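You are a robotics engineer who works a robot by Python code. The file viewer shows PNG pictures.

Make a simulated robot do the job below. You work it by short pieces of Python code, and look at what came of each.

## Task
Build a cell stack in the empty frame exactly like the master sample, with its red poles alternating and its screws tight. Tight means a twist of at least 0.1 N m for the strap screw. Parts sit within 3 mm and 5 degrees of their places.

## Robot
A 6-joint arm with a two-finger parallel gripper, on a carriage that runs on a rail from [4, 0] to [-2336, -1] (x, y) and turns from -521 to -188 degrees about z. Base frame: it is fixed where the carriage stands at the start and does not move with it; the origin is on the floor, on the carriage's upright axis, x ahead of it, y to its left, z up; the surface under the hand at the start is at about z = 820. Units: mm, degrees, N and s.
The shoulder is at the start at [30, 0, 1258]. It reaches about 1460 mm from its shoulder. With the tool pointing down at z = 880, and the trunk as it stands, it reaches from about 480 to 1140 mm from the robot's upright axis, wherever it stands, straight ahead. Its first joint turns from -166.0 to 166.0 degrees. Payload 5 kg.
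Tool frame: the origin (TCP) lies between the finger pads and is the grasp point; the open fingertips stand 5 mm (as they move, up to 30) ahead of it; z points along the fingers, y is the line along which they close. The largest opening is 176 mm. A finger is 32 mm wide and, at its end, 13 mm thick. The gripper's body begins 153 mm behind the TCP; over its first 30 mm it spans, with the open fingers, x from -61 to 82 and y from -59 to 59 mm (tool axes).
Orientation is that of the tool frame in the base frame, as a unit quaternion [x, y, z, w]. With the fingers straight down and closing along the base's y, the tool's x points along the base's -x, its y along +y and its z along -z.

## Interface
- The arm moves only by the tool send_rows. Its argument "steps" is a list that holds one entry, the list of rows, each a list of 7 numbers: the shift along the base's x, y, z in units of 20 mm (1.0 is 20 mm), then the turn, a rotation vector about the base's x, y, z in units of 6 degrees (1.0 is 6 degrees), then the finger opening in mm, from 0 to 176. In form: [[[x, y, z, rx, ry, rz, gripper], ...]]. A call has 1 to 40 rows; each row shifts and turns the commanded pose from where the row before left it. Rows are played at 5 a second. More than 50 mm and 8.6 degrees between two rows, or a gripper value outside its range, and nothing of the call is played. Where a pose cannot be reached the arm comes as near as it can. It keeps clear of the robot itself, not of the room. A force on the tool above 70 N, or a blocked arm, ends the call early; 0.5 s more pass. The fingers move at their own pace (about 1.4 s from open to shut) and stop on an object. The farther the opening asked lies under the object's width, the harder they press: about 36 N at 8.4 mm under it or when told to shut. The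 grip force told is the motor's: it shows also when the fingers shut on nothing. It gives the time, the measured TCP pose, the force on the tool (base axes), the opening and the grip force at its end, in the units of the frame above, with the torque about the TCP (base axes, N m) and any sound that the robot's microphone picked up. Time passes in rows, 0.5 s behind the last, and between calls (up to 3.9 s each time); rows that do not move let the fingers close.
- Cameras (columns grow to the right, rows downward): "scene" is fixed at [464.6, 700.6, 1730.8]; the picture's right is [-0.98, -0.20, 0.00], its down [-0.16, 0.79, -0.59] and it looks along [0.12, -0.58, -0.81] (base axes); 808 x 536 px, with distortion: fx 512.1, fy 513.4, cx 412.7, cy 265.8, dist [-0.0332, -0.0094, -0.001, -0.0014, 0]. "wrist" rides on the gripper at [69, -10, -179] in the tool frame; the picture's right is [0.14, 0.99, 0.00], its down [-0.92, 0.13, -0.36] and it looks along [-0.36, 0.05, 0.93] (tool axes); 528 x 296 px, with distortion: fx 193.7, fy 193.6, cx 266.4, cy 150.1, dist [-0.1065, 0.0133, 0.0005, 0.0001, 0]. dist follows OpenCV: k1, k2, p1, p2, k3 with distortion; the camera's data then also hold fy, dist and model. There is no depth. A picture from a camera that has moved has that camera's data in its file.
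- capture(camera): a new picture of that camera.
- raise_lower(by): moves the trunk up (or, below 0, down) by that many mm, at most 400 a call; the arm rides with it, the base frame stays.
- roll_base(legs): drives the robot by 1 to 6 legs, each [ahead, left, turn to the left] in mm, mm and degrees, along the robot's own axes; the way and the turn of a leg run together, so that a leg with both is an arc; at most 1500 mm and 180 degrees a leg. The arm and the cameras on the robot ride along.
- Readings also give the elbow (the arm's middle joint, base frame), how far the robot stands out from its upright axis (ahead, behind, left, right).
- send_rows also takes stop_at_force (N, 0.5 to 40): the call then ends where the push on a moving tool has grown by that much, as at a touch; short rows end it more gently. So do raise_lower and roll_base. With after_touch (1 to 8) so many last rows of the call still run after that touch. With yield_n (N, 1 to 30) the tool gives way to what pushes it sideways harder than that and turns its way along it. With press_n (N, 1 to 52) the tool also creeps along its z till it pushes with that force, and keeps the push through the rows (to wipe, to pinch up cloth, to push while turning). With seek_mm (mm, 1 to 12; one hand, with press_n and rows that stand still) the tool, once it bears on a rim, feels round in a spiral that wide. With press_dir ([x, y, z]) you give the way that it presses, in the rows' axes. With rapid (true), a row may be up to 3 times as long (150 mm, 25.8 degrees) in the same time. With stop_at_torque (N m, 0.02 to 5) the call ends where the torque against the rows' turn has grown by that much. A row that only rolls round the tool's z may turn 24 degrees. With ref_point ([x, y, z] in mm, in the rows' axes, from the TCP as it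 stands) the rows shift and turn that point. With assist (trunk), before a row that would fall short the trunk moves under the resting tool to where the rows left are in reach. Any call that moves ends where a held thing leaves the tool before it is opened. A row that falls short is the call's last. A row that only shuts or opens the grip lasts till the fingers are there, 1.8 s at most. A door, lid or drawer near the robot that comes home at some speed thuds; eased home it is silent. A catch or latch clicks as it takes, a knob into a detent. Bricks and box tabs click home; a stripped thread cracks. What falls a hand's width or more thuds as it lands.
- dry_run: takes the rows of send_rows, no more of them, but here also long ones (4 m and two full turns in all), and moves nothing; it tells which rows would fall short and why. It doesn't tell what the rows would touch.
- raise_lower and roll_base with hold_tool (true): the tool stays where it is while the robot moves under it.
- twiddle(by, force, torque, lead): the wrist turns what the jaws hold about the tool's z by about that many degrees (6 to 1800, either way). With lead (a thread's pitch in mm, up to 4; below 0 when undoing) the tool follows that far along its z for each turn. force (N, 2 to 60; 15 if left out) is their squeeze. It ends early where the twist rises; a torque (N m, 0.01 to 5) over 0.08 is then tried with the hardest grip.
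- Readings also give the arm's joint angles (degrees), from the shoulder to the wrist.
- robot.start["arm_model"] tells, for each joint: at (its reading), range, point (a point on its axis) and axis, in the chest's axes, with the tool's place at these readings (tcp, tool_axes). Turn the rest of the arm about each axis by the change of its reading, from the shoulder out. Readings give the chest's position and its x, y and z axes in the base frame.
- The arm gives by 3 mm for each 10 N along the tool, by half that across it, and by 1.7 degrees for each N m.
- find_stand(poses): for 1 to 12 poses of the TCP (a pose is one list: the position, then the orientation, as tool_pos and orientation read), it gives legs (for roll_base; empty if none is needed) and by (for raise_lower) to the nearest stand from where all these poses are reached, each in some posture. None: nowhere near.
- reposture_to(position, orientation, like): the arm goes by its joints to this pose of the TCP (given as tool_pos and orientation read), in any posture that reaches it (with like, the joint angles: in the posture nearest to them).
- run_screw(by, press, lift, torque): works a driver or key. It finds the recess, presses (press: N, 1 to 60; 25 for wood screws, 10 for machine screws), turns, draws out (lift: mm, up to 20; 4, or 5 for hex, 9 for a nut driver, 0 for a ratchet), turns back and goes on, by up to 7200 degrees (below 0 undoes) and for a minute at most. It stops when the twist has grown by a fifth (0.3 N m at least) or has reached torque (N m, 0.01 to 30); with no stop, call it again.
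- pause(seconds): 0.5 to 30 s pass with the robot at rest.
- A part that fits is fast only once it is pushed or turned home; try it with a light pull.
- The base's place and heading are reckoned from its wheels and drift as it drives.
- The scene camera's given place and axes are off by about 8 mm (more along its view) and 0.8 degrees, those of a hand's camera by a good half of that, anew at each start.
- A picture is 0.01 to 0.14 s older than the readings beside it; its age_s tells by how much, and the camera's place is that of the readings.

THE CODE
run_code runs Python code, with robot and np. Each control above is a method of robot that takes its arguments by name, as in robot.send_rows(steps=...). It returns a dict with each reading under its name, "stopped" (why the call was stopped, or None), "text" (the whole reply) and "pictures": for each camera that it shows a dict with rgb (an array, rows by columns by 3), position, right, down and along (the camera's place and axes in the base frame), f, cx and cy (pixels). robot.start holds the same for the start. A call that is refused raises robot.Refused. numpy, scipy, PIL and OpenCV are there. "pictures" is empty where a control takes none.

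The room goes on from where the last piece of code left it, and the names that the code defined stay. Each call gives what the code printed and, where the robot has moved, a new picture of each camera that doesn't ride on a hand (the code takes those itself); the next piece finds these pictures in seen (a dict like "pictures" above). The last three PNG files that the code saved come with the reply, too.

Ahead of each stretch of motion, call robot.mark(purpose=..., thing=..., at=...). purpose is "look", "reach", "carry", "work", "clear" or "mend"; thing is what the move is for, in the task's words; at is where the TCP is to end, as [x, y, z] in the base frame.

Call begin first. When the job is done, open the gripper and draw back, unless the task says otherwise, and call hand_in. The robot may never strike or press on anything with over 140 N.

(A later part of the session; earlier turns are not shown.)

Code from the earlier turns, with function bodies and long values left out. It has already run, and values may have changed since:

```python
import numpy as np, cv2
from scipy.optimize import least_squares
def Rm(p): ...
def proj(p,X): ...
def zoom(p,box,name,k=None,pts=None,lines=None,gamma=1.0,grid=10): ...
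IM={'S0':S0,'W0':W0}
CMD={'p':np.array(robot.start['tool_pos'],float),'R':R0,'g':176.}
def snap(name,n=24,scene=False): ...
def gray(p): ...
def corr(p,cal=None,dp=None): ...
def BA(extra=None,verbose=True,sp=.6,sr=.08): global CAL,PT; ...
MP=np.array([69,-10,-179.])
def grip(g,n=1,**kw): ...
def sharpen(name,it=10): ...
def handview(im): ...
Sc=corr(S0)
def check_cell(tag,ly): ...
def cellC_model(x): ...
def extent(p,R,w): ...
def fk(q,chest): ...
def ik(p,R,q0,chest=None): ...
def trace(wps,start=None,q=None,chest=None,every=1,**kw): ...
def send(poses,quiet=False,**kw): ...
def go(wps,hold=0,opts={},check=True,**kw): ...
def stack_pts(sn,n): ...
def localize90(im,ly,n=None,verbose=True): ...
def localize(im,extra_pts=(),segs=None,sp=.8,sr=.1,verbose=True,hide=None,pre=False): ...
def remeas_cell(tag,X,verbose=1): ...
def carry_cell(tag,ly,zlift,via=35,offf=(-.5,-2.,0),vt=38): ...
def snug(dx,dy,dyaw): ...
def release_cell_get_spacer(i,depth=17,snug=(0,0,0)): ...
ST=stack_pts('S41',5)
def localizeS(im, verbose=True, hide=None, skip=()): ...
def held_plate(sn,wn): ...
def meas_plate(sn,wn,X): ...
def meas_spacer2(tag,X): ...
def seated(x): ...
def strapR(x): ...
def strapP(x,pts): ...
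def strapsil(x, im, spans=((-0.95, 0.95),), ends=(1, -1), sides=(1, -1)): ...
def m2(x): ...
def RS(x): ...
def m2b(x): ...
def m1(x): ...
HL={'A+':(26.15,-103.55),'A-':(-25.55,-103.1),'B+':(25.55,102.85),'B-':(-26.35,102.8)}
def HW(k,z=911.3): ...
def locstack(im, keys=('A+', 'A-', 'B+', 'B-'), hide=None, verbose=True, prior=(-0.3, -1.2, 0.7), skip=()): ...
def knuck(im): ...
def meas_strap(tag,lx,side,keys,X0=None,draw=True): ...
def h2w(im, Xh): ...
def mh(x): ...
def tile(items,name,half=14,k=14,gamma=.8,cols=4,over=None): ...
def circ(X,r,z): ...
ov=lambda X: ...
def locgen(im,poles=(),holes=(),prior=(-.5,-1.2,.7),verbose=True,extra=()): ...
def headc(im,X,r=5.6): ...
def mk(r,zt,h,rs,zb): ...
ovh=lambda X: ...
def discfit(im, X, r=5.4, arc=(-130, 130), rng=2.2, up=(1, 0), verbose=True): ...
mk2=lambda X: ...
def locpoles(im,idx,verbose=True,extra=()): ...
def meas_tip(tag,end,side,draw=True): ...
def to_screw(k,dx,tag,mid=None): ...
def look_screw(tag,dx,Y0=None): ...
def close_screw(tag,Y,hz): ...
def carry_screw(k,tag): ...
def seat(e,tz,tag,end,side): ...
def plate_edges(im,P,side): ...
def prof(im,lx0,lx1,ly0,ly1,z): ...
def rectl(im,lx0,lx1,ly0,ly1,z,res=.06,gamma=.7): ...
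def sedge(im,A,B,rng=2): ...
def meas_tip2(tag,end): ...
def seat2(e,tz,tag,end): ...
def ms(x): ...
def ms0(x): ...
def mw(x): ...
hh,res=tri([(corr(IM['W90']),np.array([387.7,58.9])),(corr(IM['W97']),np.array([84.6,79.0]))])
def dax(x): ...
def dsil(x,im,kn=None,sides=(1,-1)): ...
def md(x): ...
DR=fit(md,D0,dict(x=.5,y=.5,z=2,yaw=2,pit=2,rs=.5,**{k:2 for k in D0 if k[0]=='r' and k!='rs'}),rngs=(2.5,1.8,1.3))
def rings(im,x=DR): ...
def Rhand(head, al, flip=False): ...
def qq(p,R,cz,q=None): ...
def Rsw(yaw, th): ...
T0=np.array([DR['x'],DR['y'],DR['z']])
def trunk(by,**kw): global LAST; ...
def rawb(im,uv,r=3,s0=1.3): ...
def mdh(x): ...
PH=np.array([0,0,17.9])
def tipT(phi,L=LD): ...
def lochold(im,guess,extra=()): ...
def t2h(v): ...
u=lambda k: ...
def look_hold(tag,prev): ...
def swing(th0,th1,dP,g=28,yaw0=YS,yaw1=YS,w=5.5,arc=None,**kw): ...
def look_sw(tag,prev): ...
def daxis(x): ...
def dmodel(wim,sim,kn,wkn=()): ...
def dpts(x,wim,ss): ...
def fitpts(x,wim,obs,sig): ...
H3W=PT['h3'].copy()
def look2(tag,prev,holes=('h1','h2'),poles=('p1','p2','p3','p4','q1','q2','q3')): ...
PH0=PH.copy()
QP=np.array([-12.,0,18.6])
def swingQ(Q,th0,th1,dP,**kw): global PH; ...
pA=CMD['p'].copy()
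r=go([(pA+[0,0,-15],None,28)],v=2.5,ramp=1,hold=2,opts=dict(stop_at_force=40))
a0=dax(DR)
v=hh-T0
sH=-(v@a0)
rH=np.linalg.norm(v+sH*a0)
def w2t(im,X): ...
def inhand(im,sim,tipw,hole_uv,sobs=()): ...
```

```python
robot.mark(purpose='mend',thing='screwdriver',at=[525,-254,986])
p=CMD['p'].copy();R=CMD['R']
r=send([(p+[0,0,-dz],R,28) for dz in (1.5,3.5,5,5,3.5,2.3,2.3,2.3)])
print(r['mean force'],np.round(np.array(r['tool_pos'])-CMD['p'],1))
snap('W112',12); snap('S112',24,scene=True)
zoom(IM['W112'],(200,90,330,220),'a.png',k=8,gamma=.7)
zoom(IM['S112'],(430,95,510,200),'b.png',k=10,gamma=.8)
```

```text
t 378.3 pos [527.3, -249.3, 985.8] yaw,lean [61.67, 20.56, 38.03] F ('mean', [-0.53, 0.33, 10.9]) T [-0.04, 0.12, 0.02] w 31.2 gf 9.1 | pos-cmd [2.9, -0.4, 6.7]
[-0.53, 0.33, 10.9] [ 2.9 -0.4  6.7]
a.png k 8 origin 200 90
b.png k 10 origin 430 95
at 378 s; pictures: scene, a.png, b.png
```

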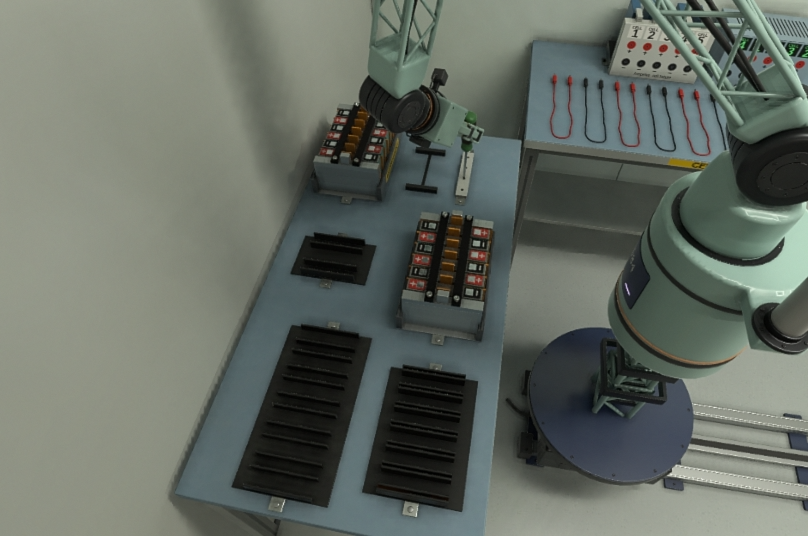

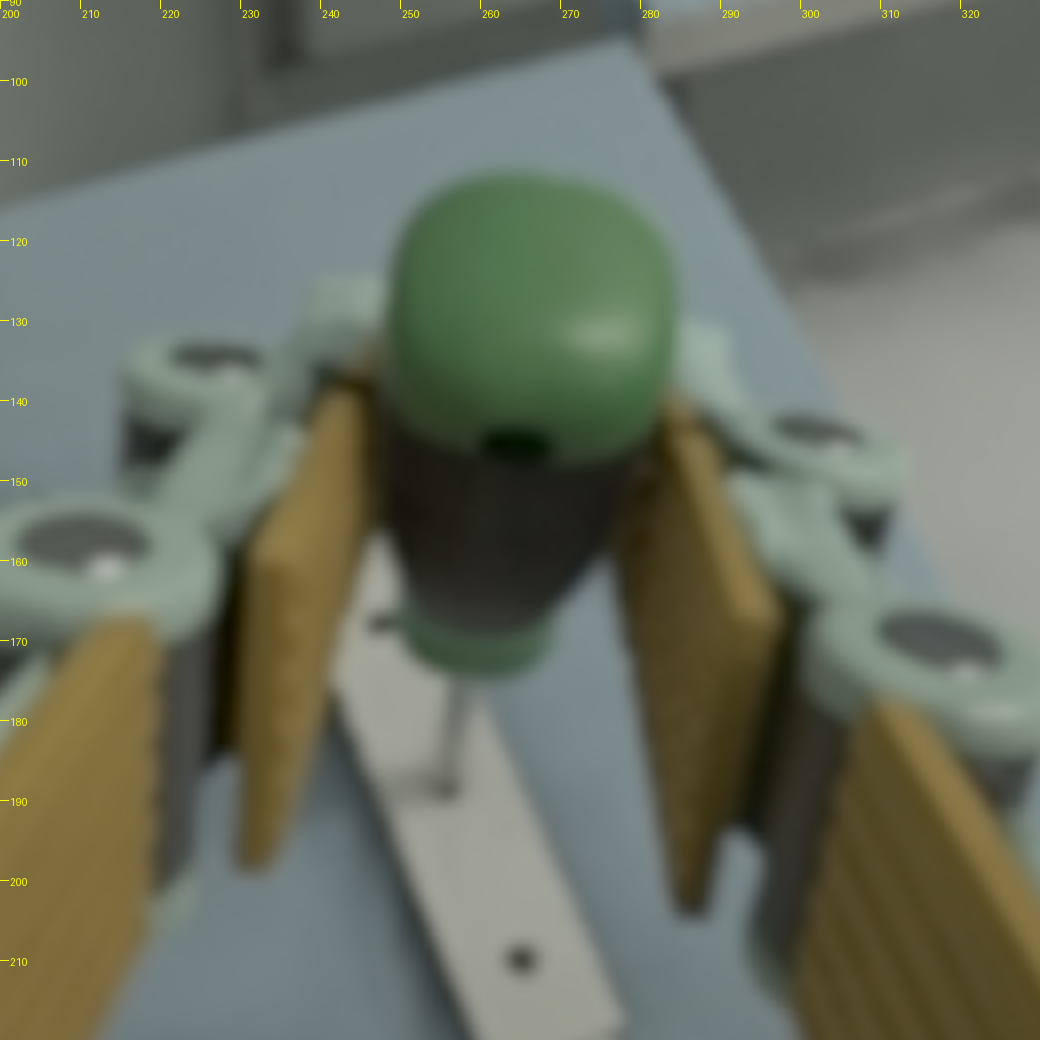

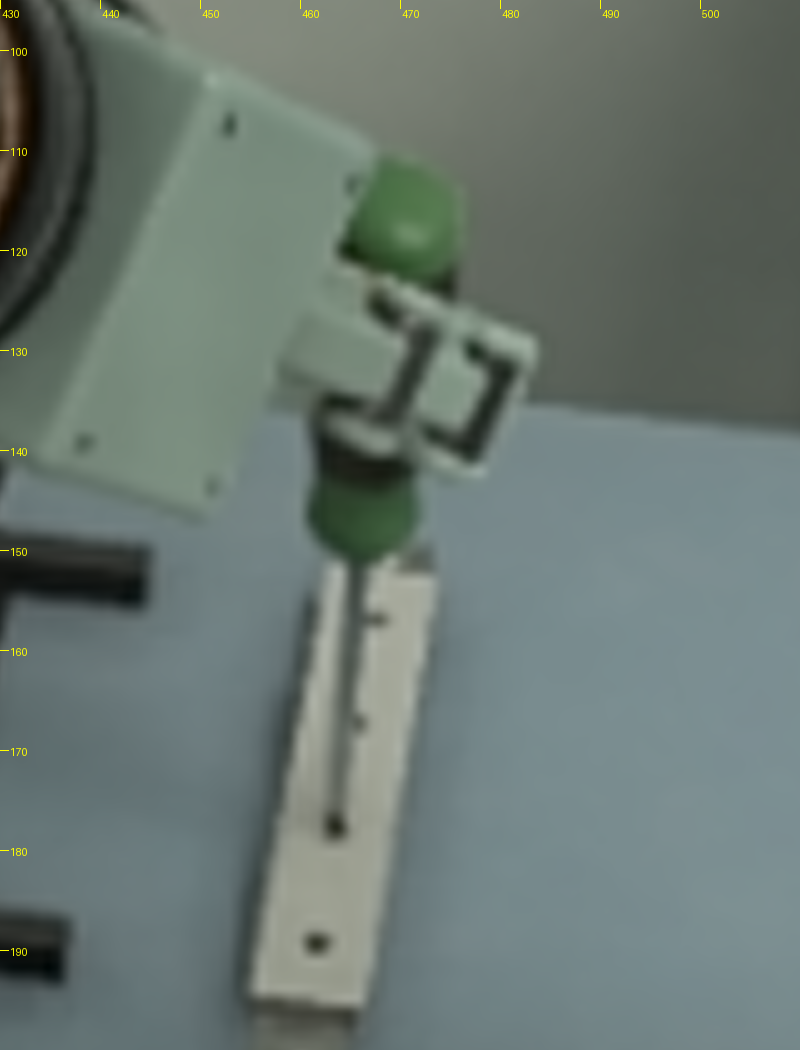

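```python
robot.mark(purpose='mend',thing='screwdriver',at=[525,-254,986])
r=swingQ((-0.6,0,8.8),49,0,(1.0,1.2,-1.0))
print(r['mean force'],np.round(np.array(r['tool_pos'])-CMD['p'],1),CMD['p'],r['joint angles'])
snap('W113',12); snap('S113',24,scene=True)
zoom(IM['W113'],(200,90,330,220),'a.png',k=8,gamma=.7)
zoom(IM['S113'],(430,95,510,200),'b.png',k=10,gamma=.8)
zoom(IM['W113'],(0,0,528,296),'c.png',k=3,grid=50,gamma=.8)
```

```text
t 381.0 pos [524.5, -254.4, 986.1] yaw,lean [62.16, -0.02, -0.41] F ('mean', [-0.71, -0.31, 4.77]) T [0.09, 0.09, 0.02] w 30.9 gf 8.7 | pos-cmd [2.3, -0.7, 5.4]
[-0.71, -0.31, 4.77] [ 2.3 -0.7  5.4] [ 522.2 -253.7  980.7] [27.5, 31.6, 0.0, 131.5, 1.2, 17.1, -90.8]
a.png k 8 origin 200 90
b.png k 10 origin 430 95
c.png k 3 origin 0 0
at 381 s; pictures: scene, a.png, b.png, c.png
```

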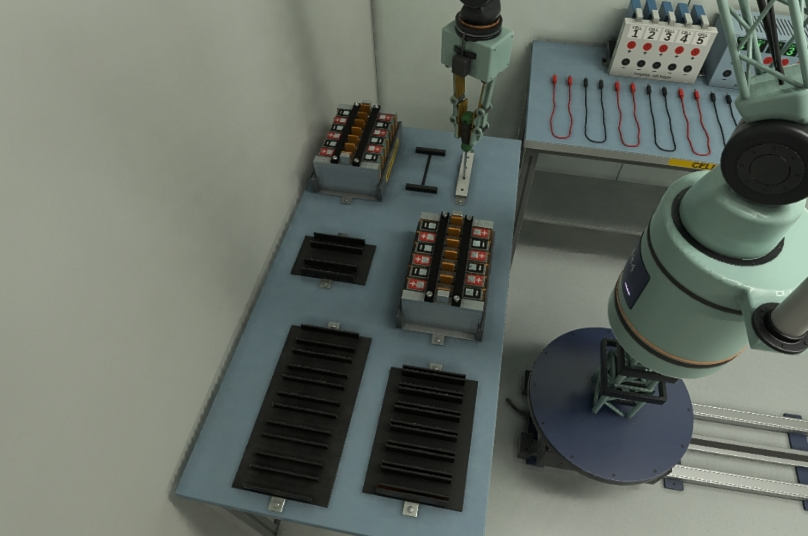

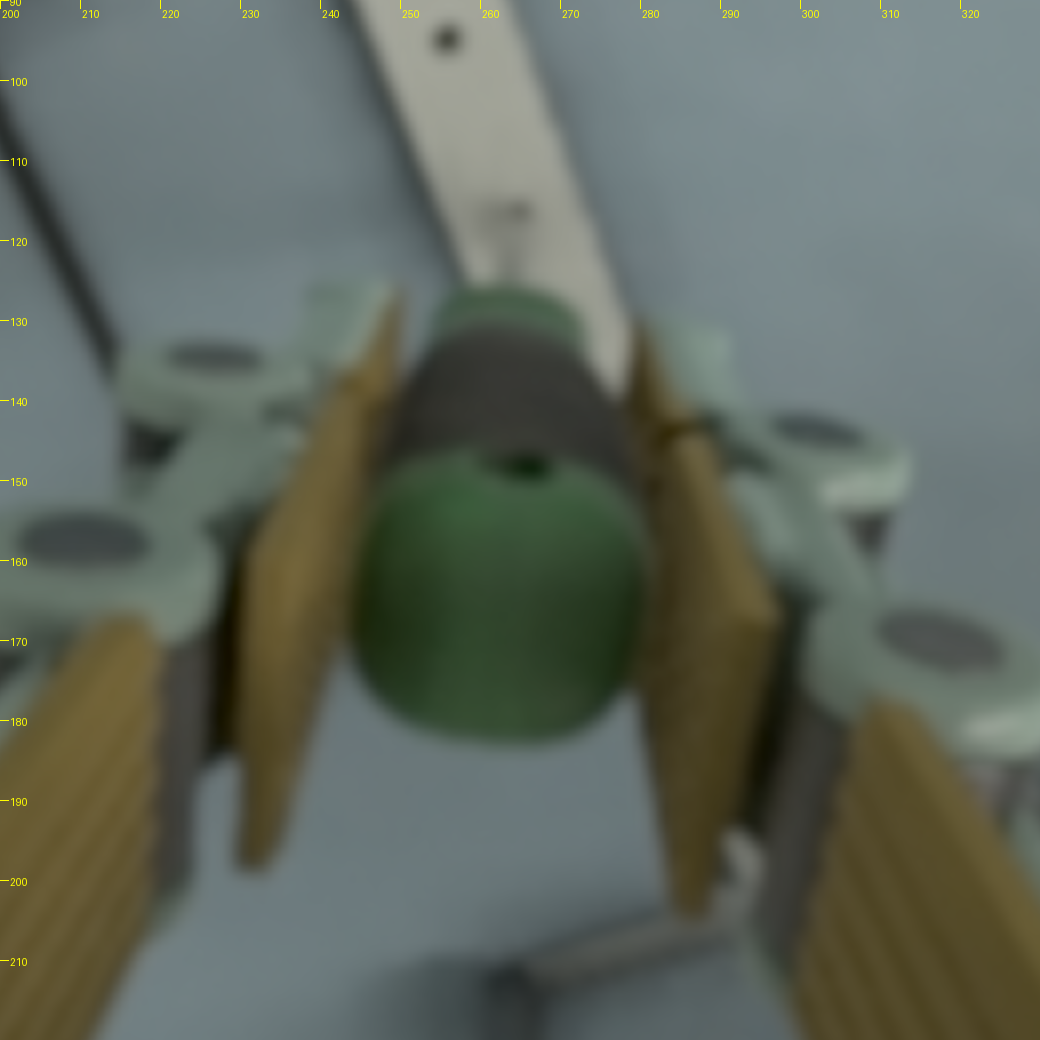

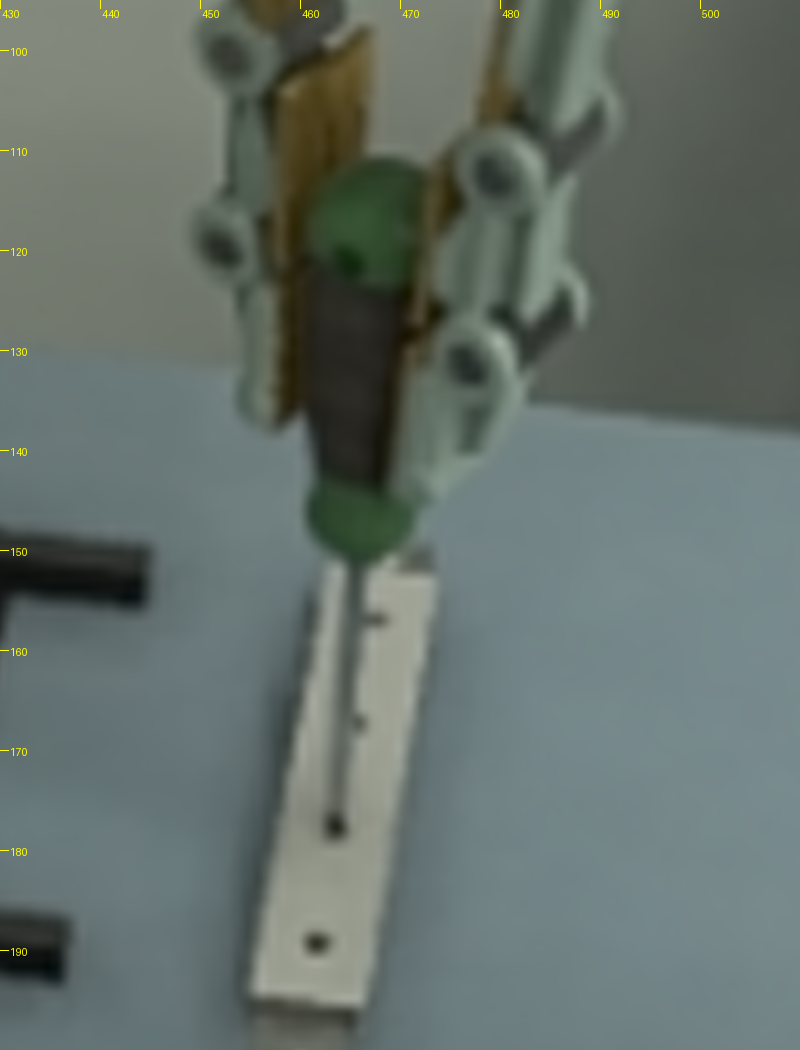

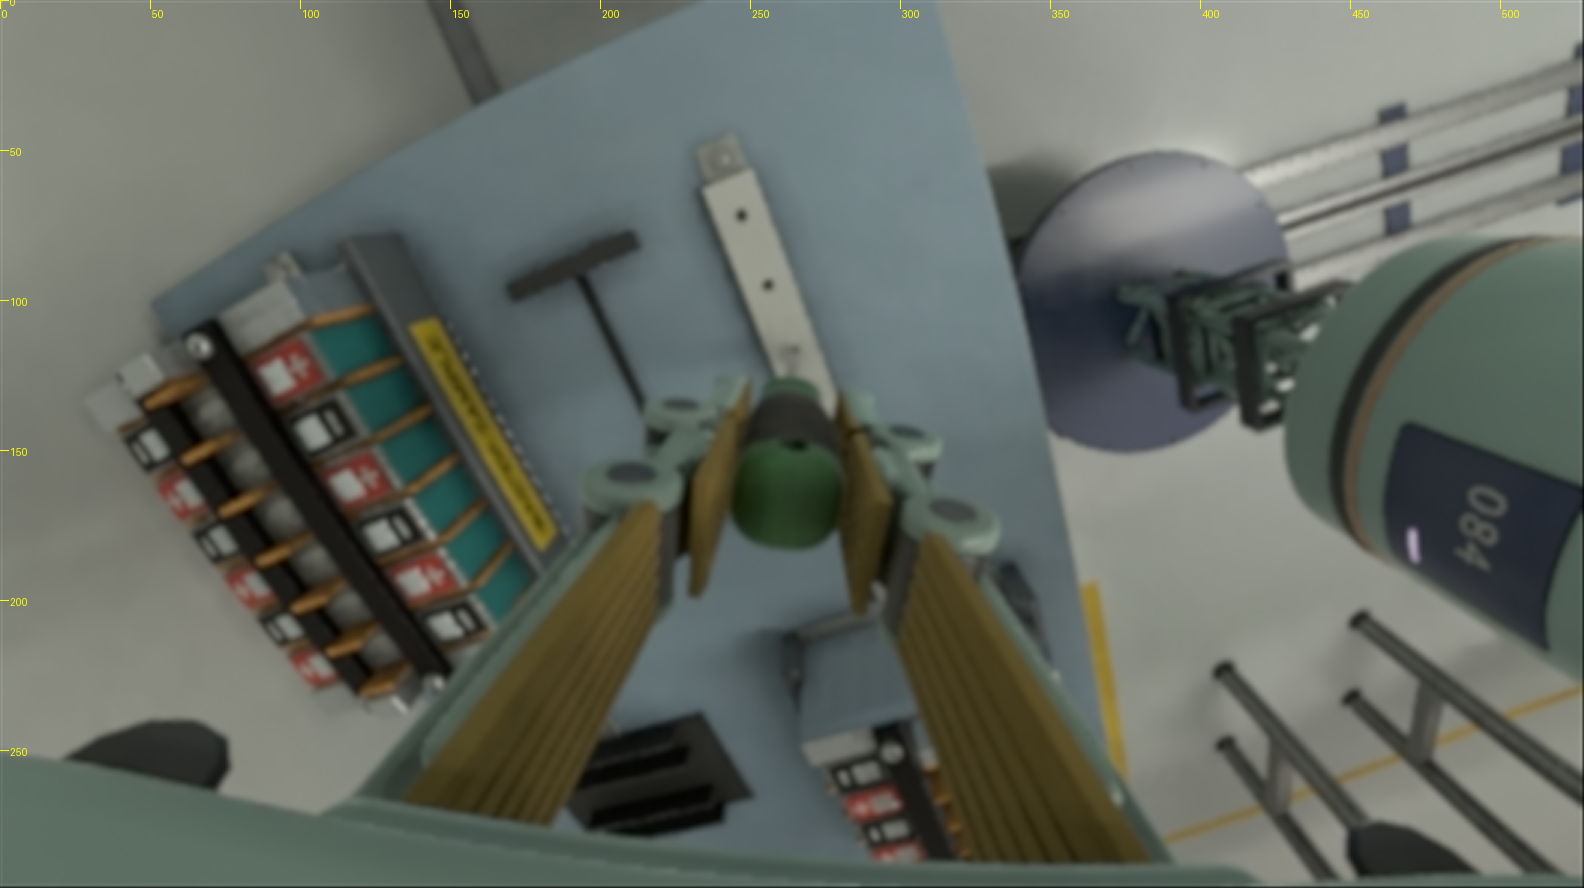

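```python
print({k:np.round(v,1).tolist() for k,v in PT.items()})
print([k for k in IM if 'dp' in IM[k] and IM[k]['dp'] is not None][-6:], IM['W110'].get('dp'))
sharpen('W113')
locgen('W113',poles=('p1','p2','p3','p4','q1','q2','q3'),holes=('h1','h2'))
tipw=np.array(H3W)-[0,0,6.7]
print('tip tool',w2t('W113',tipw), 'hole', w2t('W113',H3W), proj(corr(IM['W113']),H3W))
print('true TCP',h2w('W113',[0,0,0]),'axis',h2w('W113',[0,0,-165]), 'CMD',CMD['p'])
uvh=rawb('W113',np.array([265.3,148.3]),3,1.3); print(uvh)
ph,T,d=inhand('W113','S113',tipw,uvh)
ax=np.array([tipw+[0,0,s] for s in (0,50,100,122,157,204)])
zoom(IM['S113'],(430,95,510,200),'b.png',k=10,gamma=.8,pts=proj(Sc,ax))
zoom(IM['W113'],(235,105,295,195),'a.png',k=12,gamma=.7,pts=proj(corr(IM['W113']),ax))
```

```text
{'cA': [649.1, 133.2, 905.1], 'cAm': [646.8, 181.6, 907.8], 'cAp': [652.5, 85.3, 907.7], 'dhole': [447.7, -313.7, 847.6], 'dtip': [495.9, -131.8, 821.9], 'eA1': [753.1, 8.7, 910.2], 'eA2': [804.6, 9.0, 910.2], 'eAt': [779.0, 9.1, 934.3], 'eB1': [753.0, 83.7, 910.1], 'eB2': [804.5, 83.8, 910.2], 'eBt': [778.3, 84.3, 934.3], 'etab': [779.0, -20.8, 818.6], 'fA1': [493.2, -37.8, 911.1], 'fA2': [544.9, -38.3, 911.1], 'ft1': [518.6, -74.5, 821.7], 'ft2': [518.3, 204.3, 821.6], 'h1': [525.6, -334.8, 827.4], 'h2': [525.5, -294.7, 827.5], 'h3': [525.3, -254.6, 827.4], 'h4': [525.1, -214.6, 827.5], 'hA1': [492.9, -38.6, 978.6], 'hA2': [544.8, -38.5, 978.6], 'hBm': [566.5, -6.9, 965.5], 'hBp': [470.6, -6.8, 965.6], 'ms1': [774.5, -378.1, 921.4], 'ms2': [773.6, -171.1, 921.3], 'ms3': [827.3, -377.4, 921.4], 'ms4': [825.9, -170.7, 921.4], 'msp6': [799.5, -212.8, 932.4], 'mt': [799.0, -169.7, 935.6], 'p1': [752.5, -350.4, 912.6], 'p2': [752.6, -319.4, 912.6], 'p3': [752.3, -289.2, 912.6], 'p4': [752.2, -258.6, 912.6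], 'p5': [752.0, -228.0, 912.7], 'p6': [752.0, -197.6, 912.6], 'q1': [849.3, -350.0, 912.6], 'q2': [849.5, -319.5, 912.6], 'q3': [849.2, -288.9, 912.6], 'q4': [849.1, -258.6, 912.7], 'q5': [848.8, -228.0, 912.7], 'q6': [849.0, -197.4, 912.7], 'scrA': [558.0, -416.4, 832.6], 'scrB': [585.6, -281.0, 832.6], 'scrC': [696.3, -320.8, 832.6], 'scrD': [665.0, -22.4, 832.6], 'sl1': [442.4, 4.4, 863.9], 'sl2': [442.3, 35.0, 863.9], 'sl3': [442.3, 65.4, 863.9], 'sl4': [441.7, 95.6, 863.9], 'sl5': [441.7, 126.0, 863.8], 'spf0': [590.7, 284.9, 905.3], 'spf1': [590.7, 321.1, 904.9], 'spf2': [591.0, 356.6, 904.9], 'spf3': [590.6, 393.2, 905.2], 'spf4': [590.2, 433.7, 904.4], 'spf5': [590.3, 465.0, 904.8], 'spf6': [590.1, 501.4, 905.2], 'spn0': [434.9, 284.3, 904.8], 'spn1': [434.7, 319.8, 905.2], 'spn2': [434.4, 355.9, 905.3], 'spn3': [434.3, 391.5, 905.1], 'spt0': [512.6, 283.6, 930.9], 'spt1': [512.6, 319.3, 931.0], 'spt2': [512.4, 355.1, 931.3], 'spt3': [512.0, 391.4, 931.5], 'spt4': [511.9, 433.4, 931.1], 'st1a': [659.3, -402.3, 838.5], 'st1b': [635.6, -197.7, 837.4], 'st2a': [596.7, -125.7, 822.4], 'st2b': [803.0, -118.4, 829.6], 'stab': [512.2, 264.9, 822.4]}
['W105', 'W106', 'W107', 'W108', 'W109', 'W110'] [-1.5  1.3  0.8 -0.2 -0.1 -0.1]
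W113 dp [-2.84, -1.32, 0.77, 0.11, 0.34, 0.07] [('p1', [-0.1, -0.2]), ('p2', [-0.1, 0.2]), ('p3', [-0.1, 0.1]), ('p4', [-0.1, 0.2]), ('q1', [0.1, -0.3]), ('q2', [0.2, -0.1]), ('q3', [0.3, -0.0]), ('h1', [-0.1, -0.1]), ('h2', [0.1, 0.1])]
tip tool [  1.    0.2 166.4] hole [  0.9   0.3 159.7] [[264.4 116.9]]
true TCP [[ 527.  -255.7  987. ]] axis [[ 526.  -253.9  822. ]] CMD [ 522.2 -253.7  980.7]
[265.9 147.9]
phi 82.2 tip tool [  1.    0.2 166.4] res [0. 0. 0.] s157 at [22.1  0.2 10.8] s165 [23.2  0.2  2.9]
b.png k 10 origin 430 95
a.png k 12 origin 235 105
at 381 s; pictures: b.png, a.png
```

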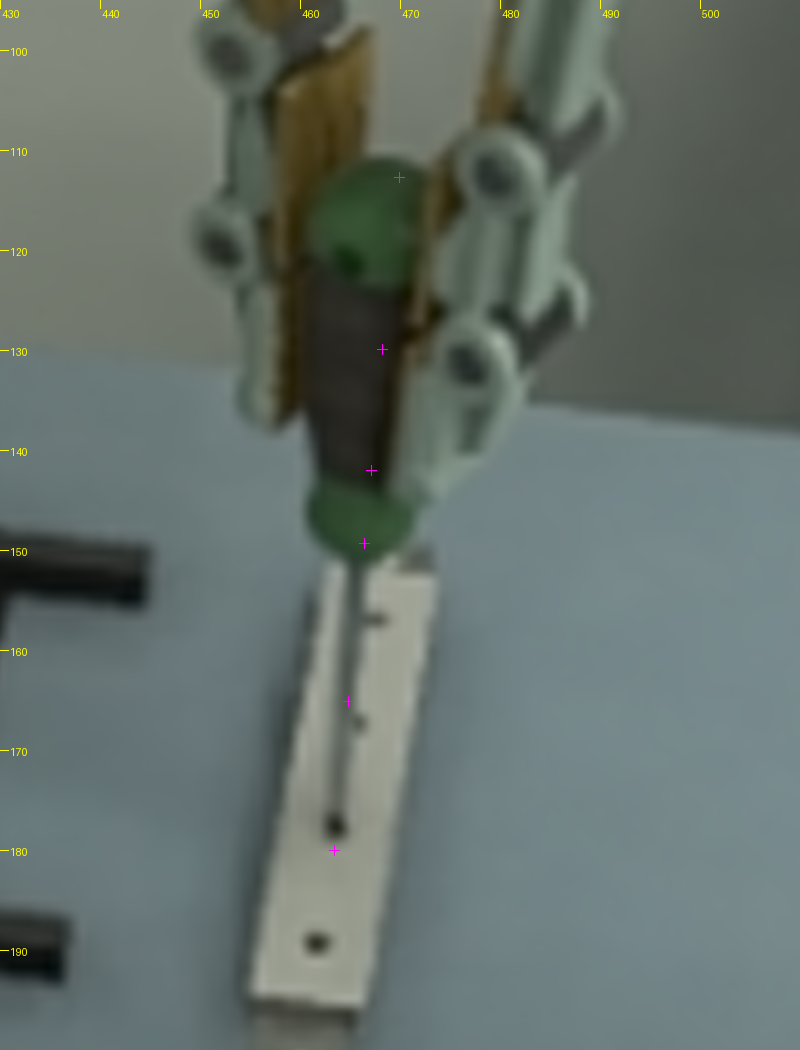

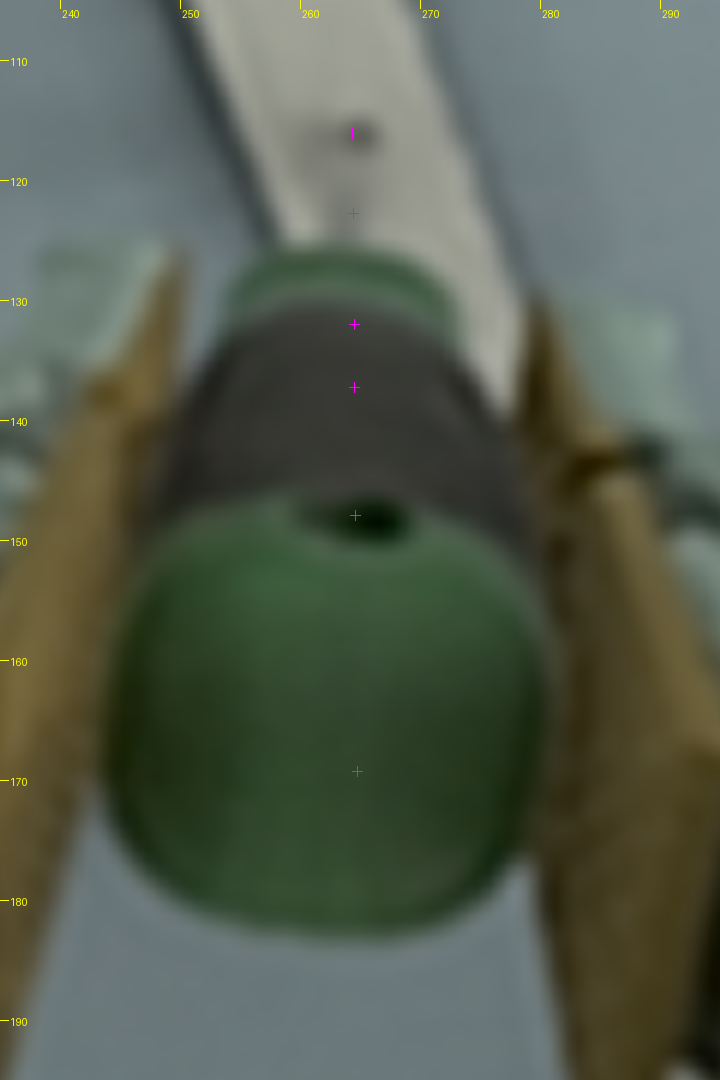

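```python
rH=-abs(rH)
ph,T,d=inhand('W113','S113',tipw,np.array([264.5,148.1]))
rH=abs(rH)
ph,T,d=inhand('W113','S113',tipw,None,[(112,np.array([466.0,145.9]),.3)])
q=corr(handview('W113'))
print(proj(q,[t2h([0,0,z]) for z in (166,110,60,50,10,-25,-38)]))
print(MP)
```

```text
phi 90.9 tip tool [  1.    0.2 166.4] res [-0.  0.  0.] s157 at [-1.4  0.2  9.4] s165 [-1.6  0.2  1.4]
phi 91.4 tip tool [  1.    0.2 166.8] res [-0.6 -0.6  0.   0.5] s157 at [-2.9  0.2  9.8] s165 [-3.1  0.2  1.8]
[[264.2 116.7]
 [263.9 124.1]
 [263.5 133.5]
 [263.4 135.8]
 [262.9 147.4]
 [262.2 161.8]
 [262.  168.6]]
[  69.  -10. -179.]
at 381 s; pictures: none, as the robot has not moved
```

```python
snap('S114',48,scene=True)
KS=['A+','B+','B-','A-']
print(HL)
tile([('S114',HW(k,925.5)) for k in KS]+[('S114',PT[k]+[0,0,.8]) for k in ('ms1','ms2','ms3','ms4')],'a.png',half=7,k=24,gamma=.8,over=lambda X:[circ(X,5.5,X[2])])
for k in KS: print(k,np.round(HW(k,925.5),1))
print([ (k,np.round(IM[k]['tcp']).tolist()) for k in list(IM)[-75:] if k.startswith('W')])
```

```text
{'A+': (26.15, -103.55), 'A-': (-25.55, -103.1), 'B+': (25.55, 102.85), 'B-': (-26.35, 102.8)}
A+ [545.1 -38.1 925.5]
B+ [543.4 168.3 925.5]
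B- [491.5 168.  925.5]
A- [493.4 -37.9 925.5]
[('W62', [647.0, -300.0, 863.0]), ('W63', [480.0, 62.0, 954.0]), ('W64', [480.0, 63.0, 949.0]), ('W65', [474.0, 63.0, 943.0]), ('W66', [510.0, 67.0, 945.0]), ('W67', [528.0, 69.0, 943.0]), ('W68', [534.0, 69.0, 944.0]), ('W69', [675.0, -19.0, 859.0]), ('W70', [673.0, -23.0, 859.0]), ('W71', [674.0, -23.0, 859.0]), ('W72', [550.0, 167.0, 967.0]), ('W73', [552.0, 168.0, 957.0]), ('W74', [552.0, 168.0, 951.0]), ('W75', [553.0, 168.0, 950.0]), ('W76', [595.0, -282.0, 860.0]), ('W77', [594.0, -280.0, 858.0]), ('W78', [594.0, -280.0, 858.0]), ('W79', [554.0, -38.0, 967.0]), ('W80', [555.0, -38.0, 958.0]), ('W81', [554.0, -37.0, 951.0]), ('W82', [689.0, -321.0, 859.0]), ('W83', [689.0, -321.0, 859.0]), ('W84', [688.0, -320.0, 858.0]), ('W85', [484.0, 167.0, 963.0]), ('W86', [487.0, 169.0, 958.0]), ('W87', [485.0, 169.0, 958.0]), ('W88', [486.0, 167.0, 950.0]), ('W89', [485.0, 168.0, 951.0]), ('W90', [549.0, -419.0, 859.0]), ('W91', [547.0, -416.0, 859.0]), ('W92', [547.0, -416.0, 859.0]), ('W93', [488.0, -36.0, 968.0]), ('W94', [487.0, -38.0, 958.0]), ('W95', [486.0, -38.0, 957.0]), ('W96', [486.0, -38.0, 952.0]), ('W97', [486.0, -38.0, 952.0]), ('W98', [457.0, -295.0, 889.0]), ('W99', [453.0, -293.0, 850.0]), ('W100', [453.0, -293.0, 851.0]), ('W101', [453.0, -293.0, 985.0]), ('W102', [518.0, -301.0, 1008.0]), ('W103', [518.0, -303.0, 1006.0]), ('W104', [516.0, -304.0, 994.0]), ('W105', [525.0, -289.0, 1003.0]), ('W106', [524.0, -291.0, 1010.0]), ('W107', [526.0, -254.0, 1010.0]), ('W108', [524.0, -256.0, 1007.0]), ('W109', [524.0, -257.0, 1001.0]), ('W110', [528.0, -248.0, 990.0]), ('W111', [528.0, -248.0, 990.0]), ('W112', [527.0, -249.0, 986.0]), ('W113', [524.0, -254.0, 986.0])]
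at 381 s; pictures: a.png
```

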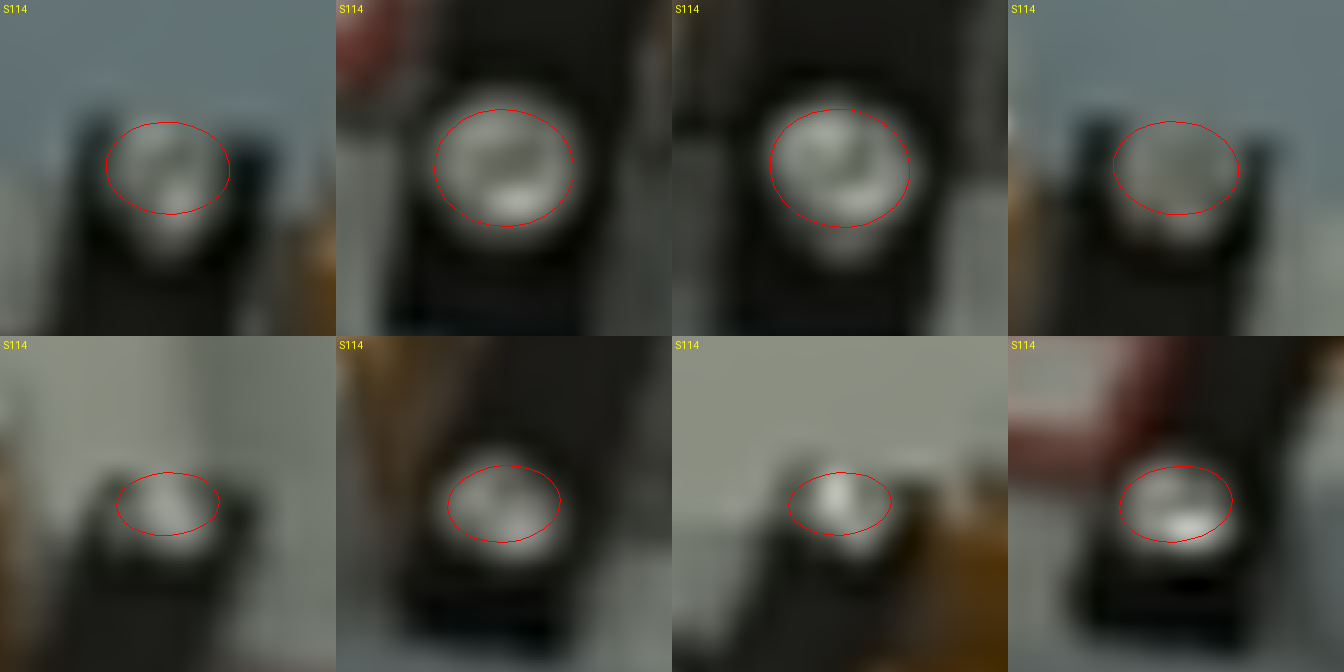

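```python
TIP=np.array([1.0,0.2,166.4])
robot.mark(purpose='reach',thing='screwdriver',at=[525,-254,986])
grip(0,3)
X=HW('A+',926.8); tgt=X+[-3.1,1.0,166.4-5+13]
robot.mark(purpose='carry',thing='screwdriver to strap screw 1',at=(X+[0,0,166.4+13]).round(1).tolist())
p=CMD['p'].copy()
r=go([(p+[0,0,25],None,0,8,14),(p+[0,15,125],None,0,60,32),([tgt[0],tgt[1]-40,tgt[2]+18],None,0,40,36),(tgt,None,0,0,16)],hold=3)
snap('W115',16); snap('S115',32,scene=True); sharpen('W115')
zoom(IM['W115'],(0,0,528,296),'c.png',k=3,grid=50,gamma=.8)
zoom(IM['W115'],(240,90,290,140),'a.png',k=18,gamma=.8)
```

```text
t 382.2 pos [524.6, -254.0, 986.0] yaw,lean [62.16, -0.02, -0.41] F ('mean', [-0.01, 0.09, 5.29]) T [0.16, -0.11, 0.01] w 30.9 gf 33.3 | pos-cmd [2.4, -0.3, 5.3]
t 385.7 pos [544.4, -37.6, 1104.4] yaw,lean [62.16, -0.02, -0.41] F ('mean', [-0.26, 0.36, -0.84]) T [0.0, 0.0, 0.02] w 30.9 gf 33.4 | pos-cmd [2.4, -0.5, 3.2]
c.png k 3 origin 0 0
a.png k 18 origin 240 90
at 386 s; pictures: scene, c.png, a.png
```

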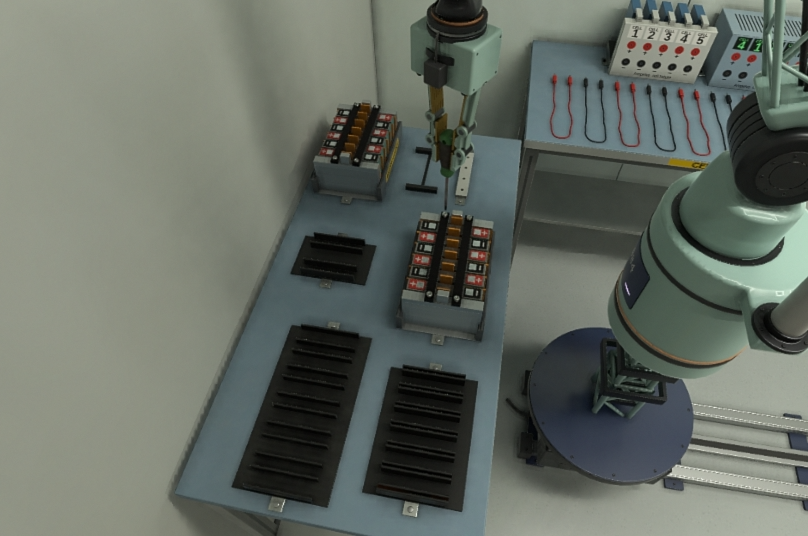

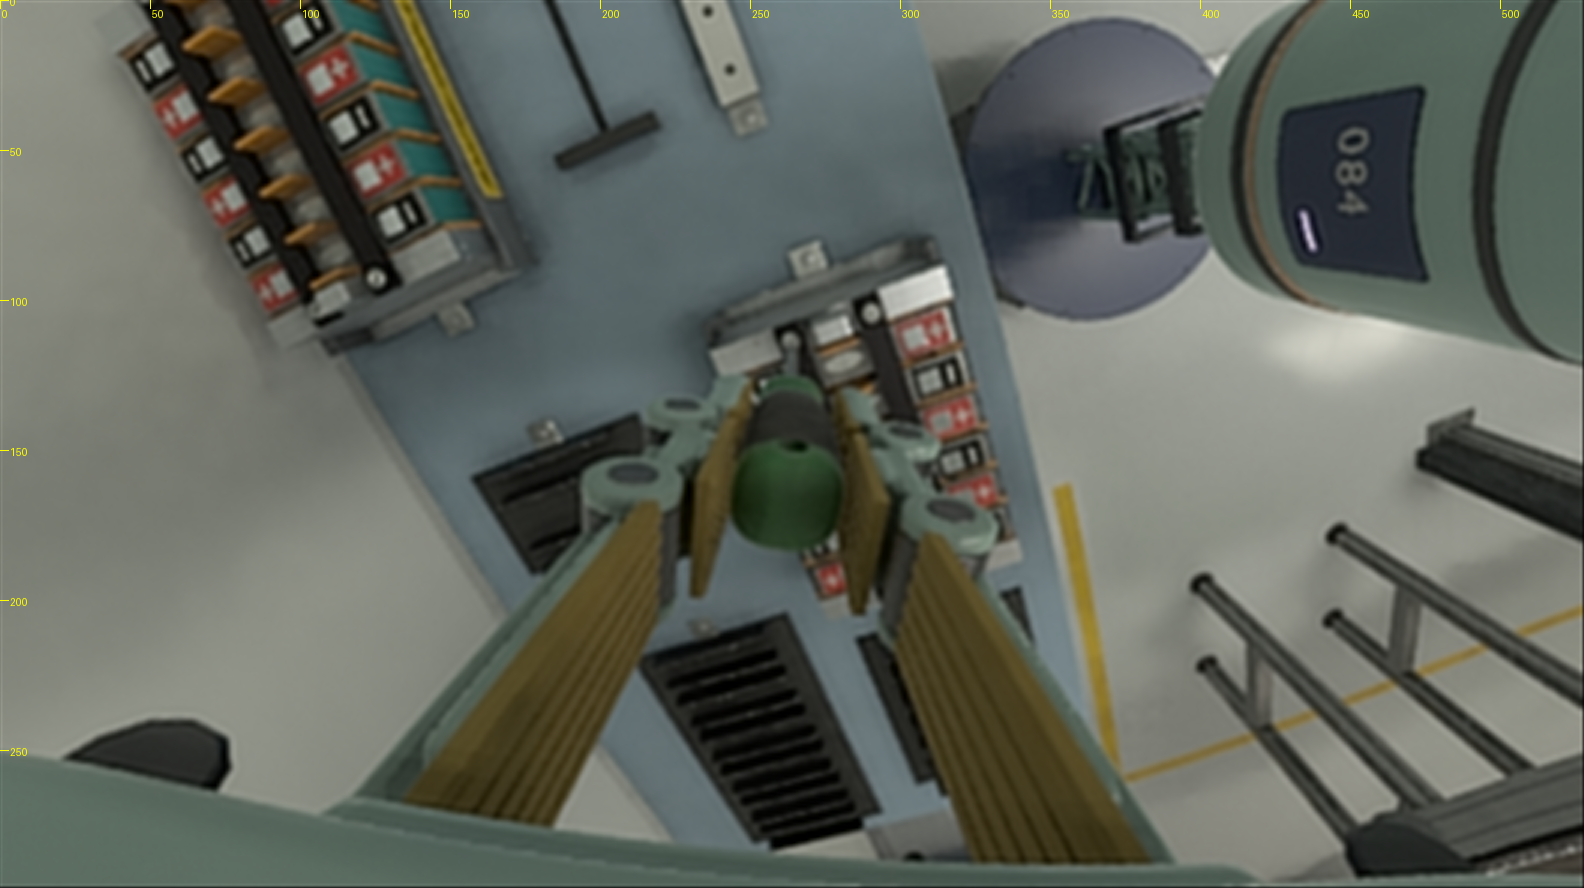

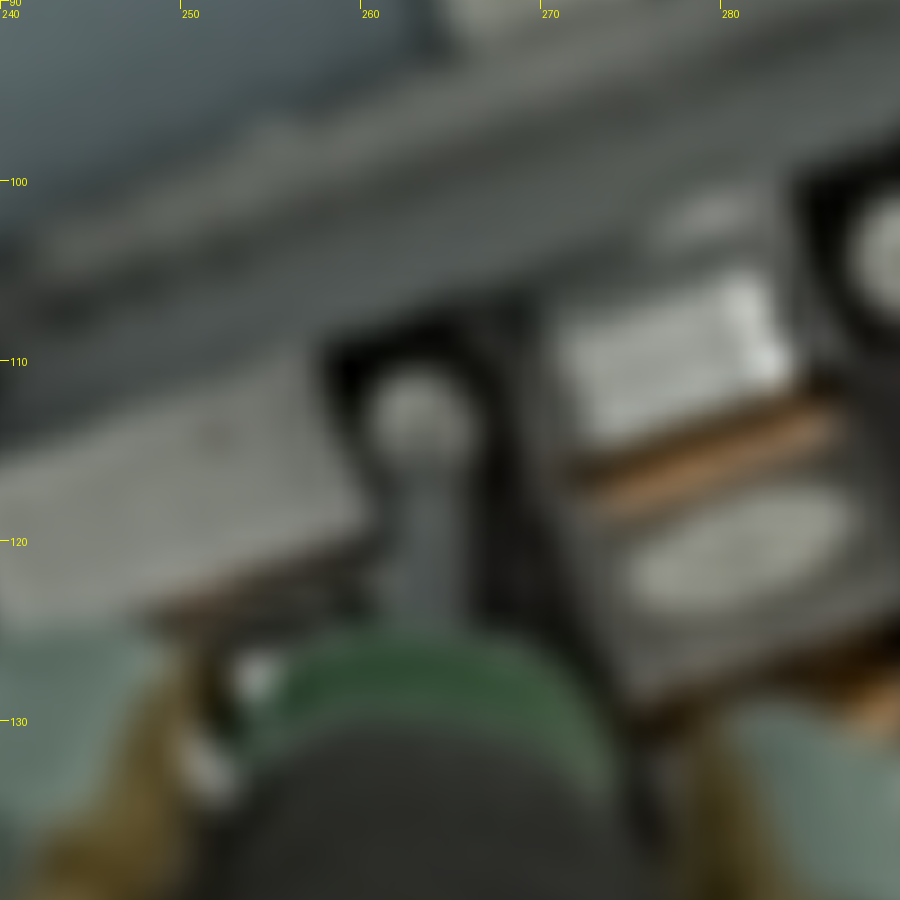

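```python
print(np.round(ST,1).tolist())
def locdrv(im,idx,poles=(),holes=(),prior=(-2,-1.2,.7)):
    locgen(im,[ST[i][j] for i,j in idx]+list(poles),holes=holes,prior=prior)
    t=h2w(im,t2h(TIP))[0]; c=h2w(im,[0,0,0])[0]; print('tip',np.round(t,1),'tcp',np.round(c,1),'tip-CMD',np.round(t-CMD['p'],1)); return t
t=locdrv('W115',[(0,0),(1,0),(2,0)],('p4','p5','p6','q5','q6'),('h4',))
for k in('A+','A-'):
    print(k,HW(k,925.5)); discfit('W115',HW(k,925.5),5.4,arc=(-120,120),up=(-.47,-.88))
ax=np.array([t+[0,0,s] for s in (0,13,30,50)])
zoom(IM['S115'],(432,185,462,222),'b.png',k=26,gamma=.8,pts=proj(Sc,ax))
print(proj(corr(IM['W115']),ax))
g=gray(IM['W115'])
for v in (117,119,121,123): print(v,np.round(g[v,258:270]))
```

```text
[[[471.8, -12.0, 912.5], [568.0, -11.6, 912.5]], [[470.3, 19.2, 912.5], [566.5, 19.5, 912.5]], [[470.5, 49.0, 912.5], [566.4, 49.4, 912.5]], [[470.8, 80.0, 912.5], [566.8, 80.4, 912.5]], [[469.7, 109.8, 912.5], [566.0, 110.3, 912.5]]]
W115 dp [-1.25, -0.96, 1.05, -0.08, 0.1, 0.04] [('*', [-0.3, -0.1]), ('*', [0.1, 0.1]), ('*', [0.0, -0.1]), ('p4', [-0.0, -0.0]), ('p5', [-0.0, -0.0]), ('p6', [0.1, 0.1]), ('q5', [-0.0, -0.1]), ('q6', [-0.0, 0.0]), ('h4', [0.1, 0.0])]
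tip [544.8 -36.6 937.6] tcp [ 545.5  -37.7 1104. ] tip-CMD [   2.7    0.5 -163.6]
A+ [545.1 -38.1 925.5]
W115 disc [545.9 -38.7 925.5] r 5.29 n 40 rms 0.3
A- [493.4 -37.9 925.5]
W115 disc [494.3 -38.5 925.5] r 4.97 n 40 rms 0.22
b.png k 26 origin 432 185
[[264.4 116.1]
 [264.3 117.7]
 [264.3 119.9]
 [264.3 122.8]]
117 [95. 85. 56. 34. 40. 53. 55. 48. 27. 10.  8. 20.]
119 [100.  91.  68.  44.  45.  61.  64.  54.  32.  15.  12.  14.]
121 [39. 30. 28. 38. 52. 60. 59. 52. 32. 16. 14. 16.]
123 [33. 24. 29. 48. 62. 60. 57. 50. 30. 13. 11. 16.]
at 386 s; pictures: b.png
```

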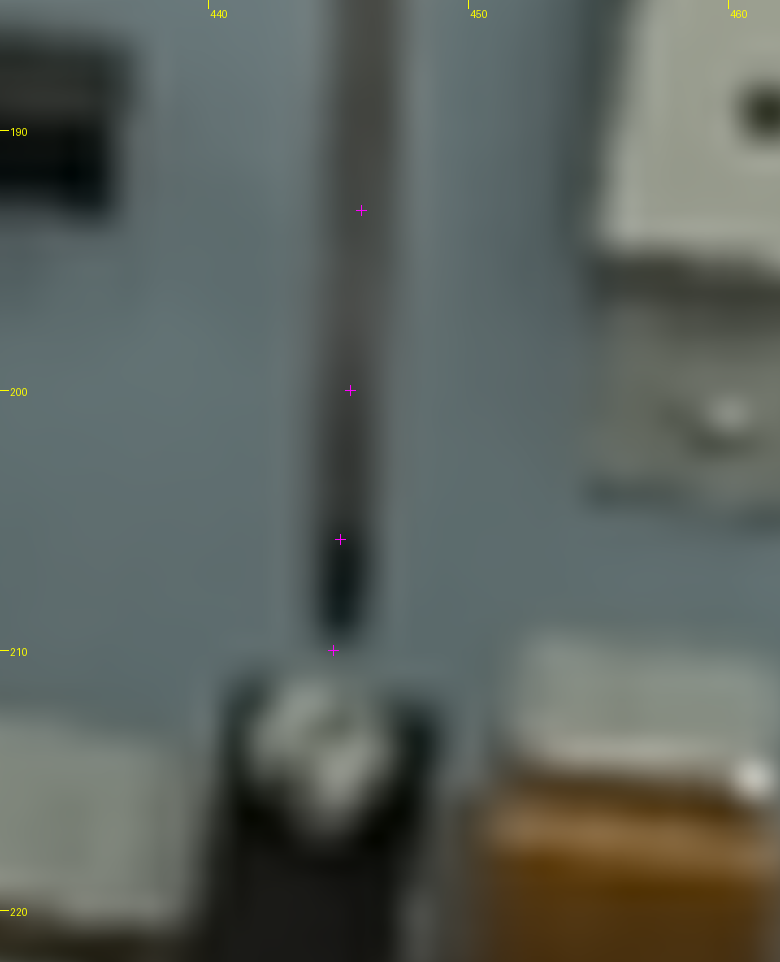

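```python
robot.mark(purpose='work',thing='strap screw 1',at=[546,-39,1098])
r=go([(CMD['p']+[1.0,-1.8,-5.5],None,0,0,6)],hold=2)
snap('W116',16); snap('S116',32,scene=True); sharpen('W116')
t=locdrv('W116',[(0,0),(1,0),(2,0)],('p4','p5','p6','q5','q6'),('h4',))
for k in('A+','A-'):
    discfit('W116',HW(k,925.5),5.4,arc=(-110,110),up=(-.47,-.88))
ax=np.array([t+[0,0,s] for s in (0,13,30,50)])
zoom(IM['S116'],(432,185,462,222),'b.png',k=26,gamma=.8,pts=proj(Sc,ax))
zoom(IM['W116'],(245,100,285,135),'a.png',k=20,gamma=.8,pts=proj(corr(IM['W116']),ax))
```

```text
t 386.6 pos [546.2, -38.3, 1098.9] yaw,lean [62.16, -0.02, -0.41] F ('mean', [0.25, 0.19, -0.77]) T [-0.01, -0.02, -0.03] w 30.9 gf 33.3 | pos-cmd [3.2, 0.6, 3.2]
W116 dp [-1.83, -0.74, 0.9, 0.02, 0.1, 0.06] [('*', [-0.2, 0.1]), ('*', [0.0, -0.0]), ('p4', [-0.0, 0.1]), ('p5', [-0.1, 0.0]), ('p6', [0.0, 0.1]), ('q5', [0.1, -0.0]), ('q6', [-0.1, -0.0]), ('h4', [0.1, -0.1])]
tip [546.  -38.3 932. ] tcp [ 547.   -39.2 1098.4] tip-CMD [   3.     0.5 -163.7]
W116 disc [545.2 -38.5 925.5] r 5.18 n 40 rms 0.21
W116 disc [494.  -38.1 925.5] r 4.85 n 40 rms 0.25
b.png k 26 origin 432 185
a.png k 20 origin 245 100
at 387 s; pictures: scene, b.png, a.png
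```

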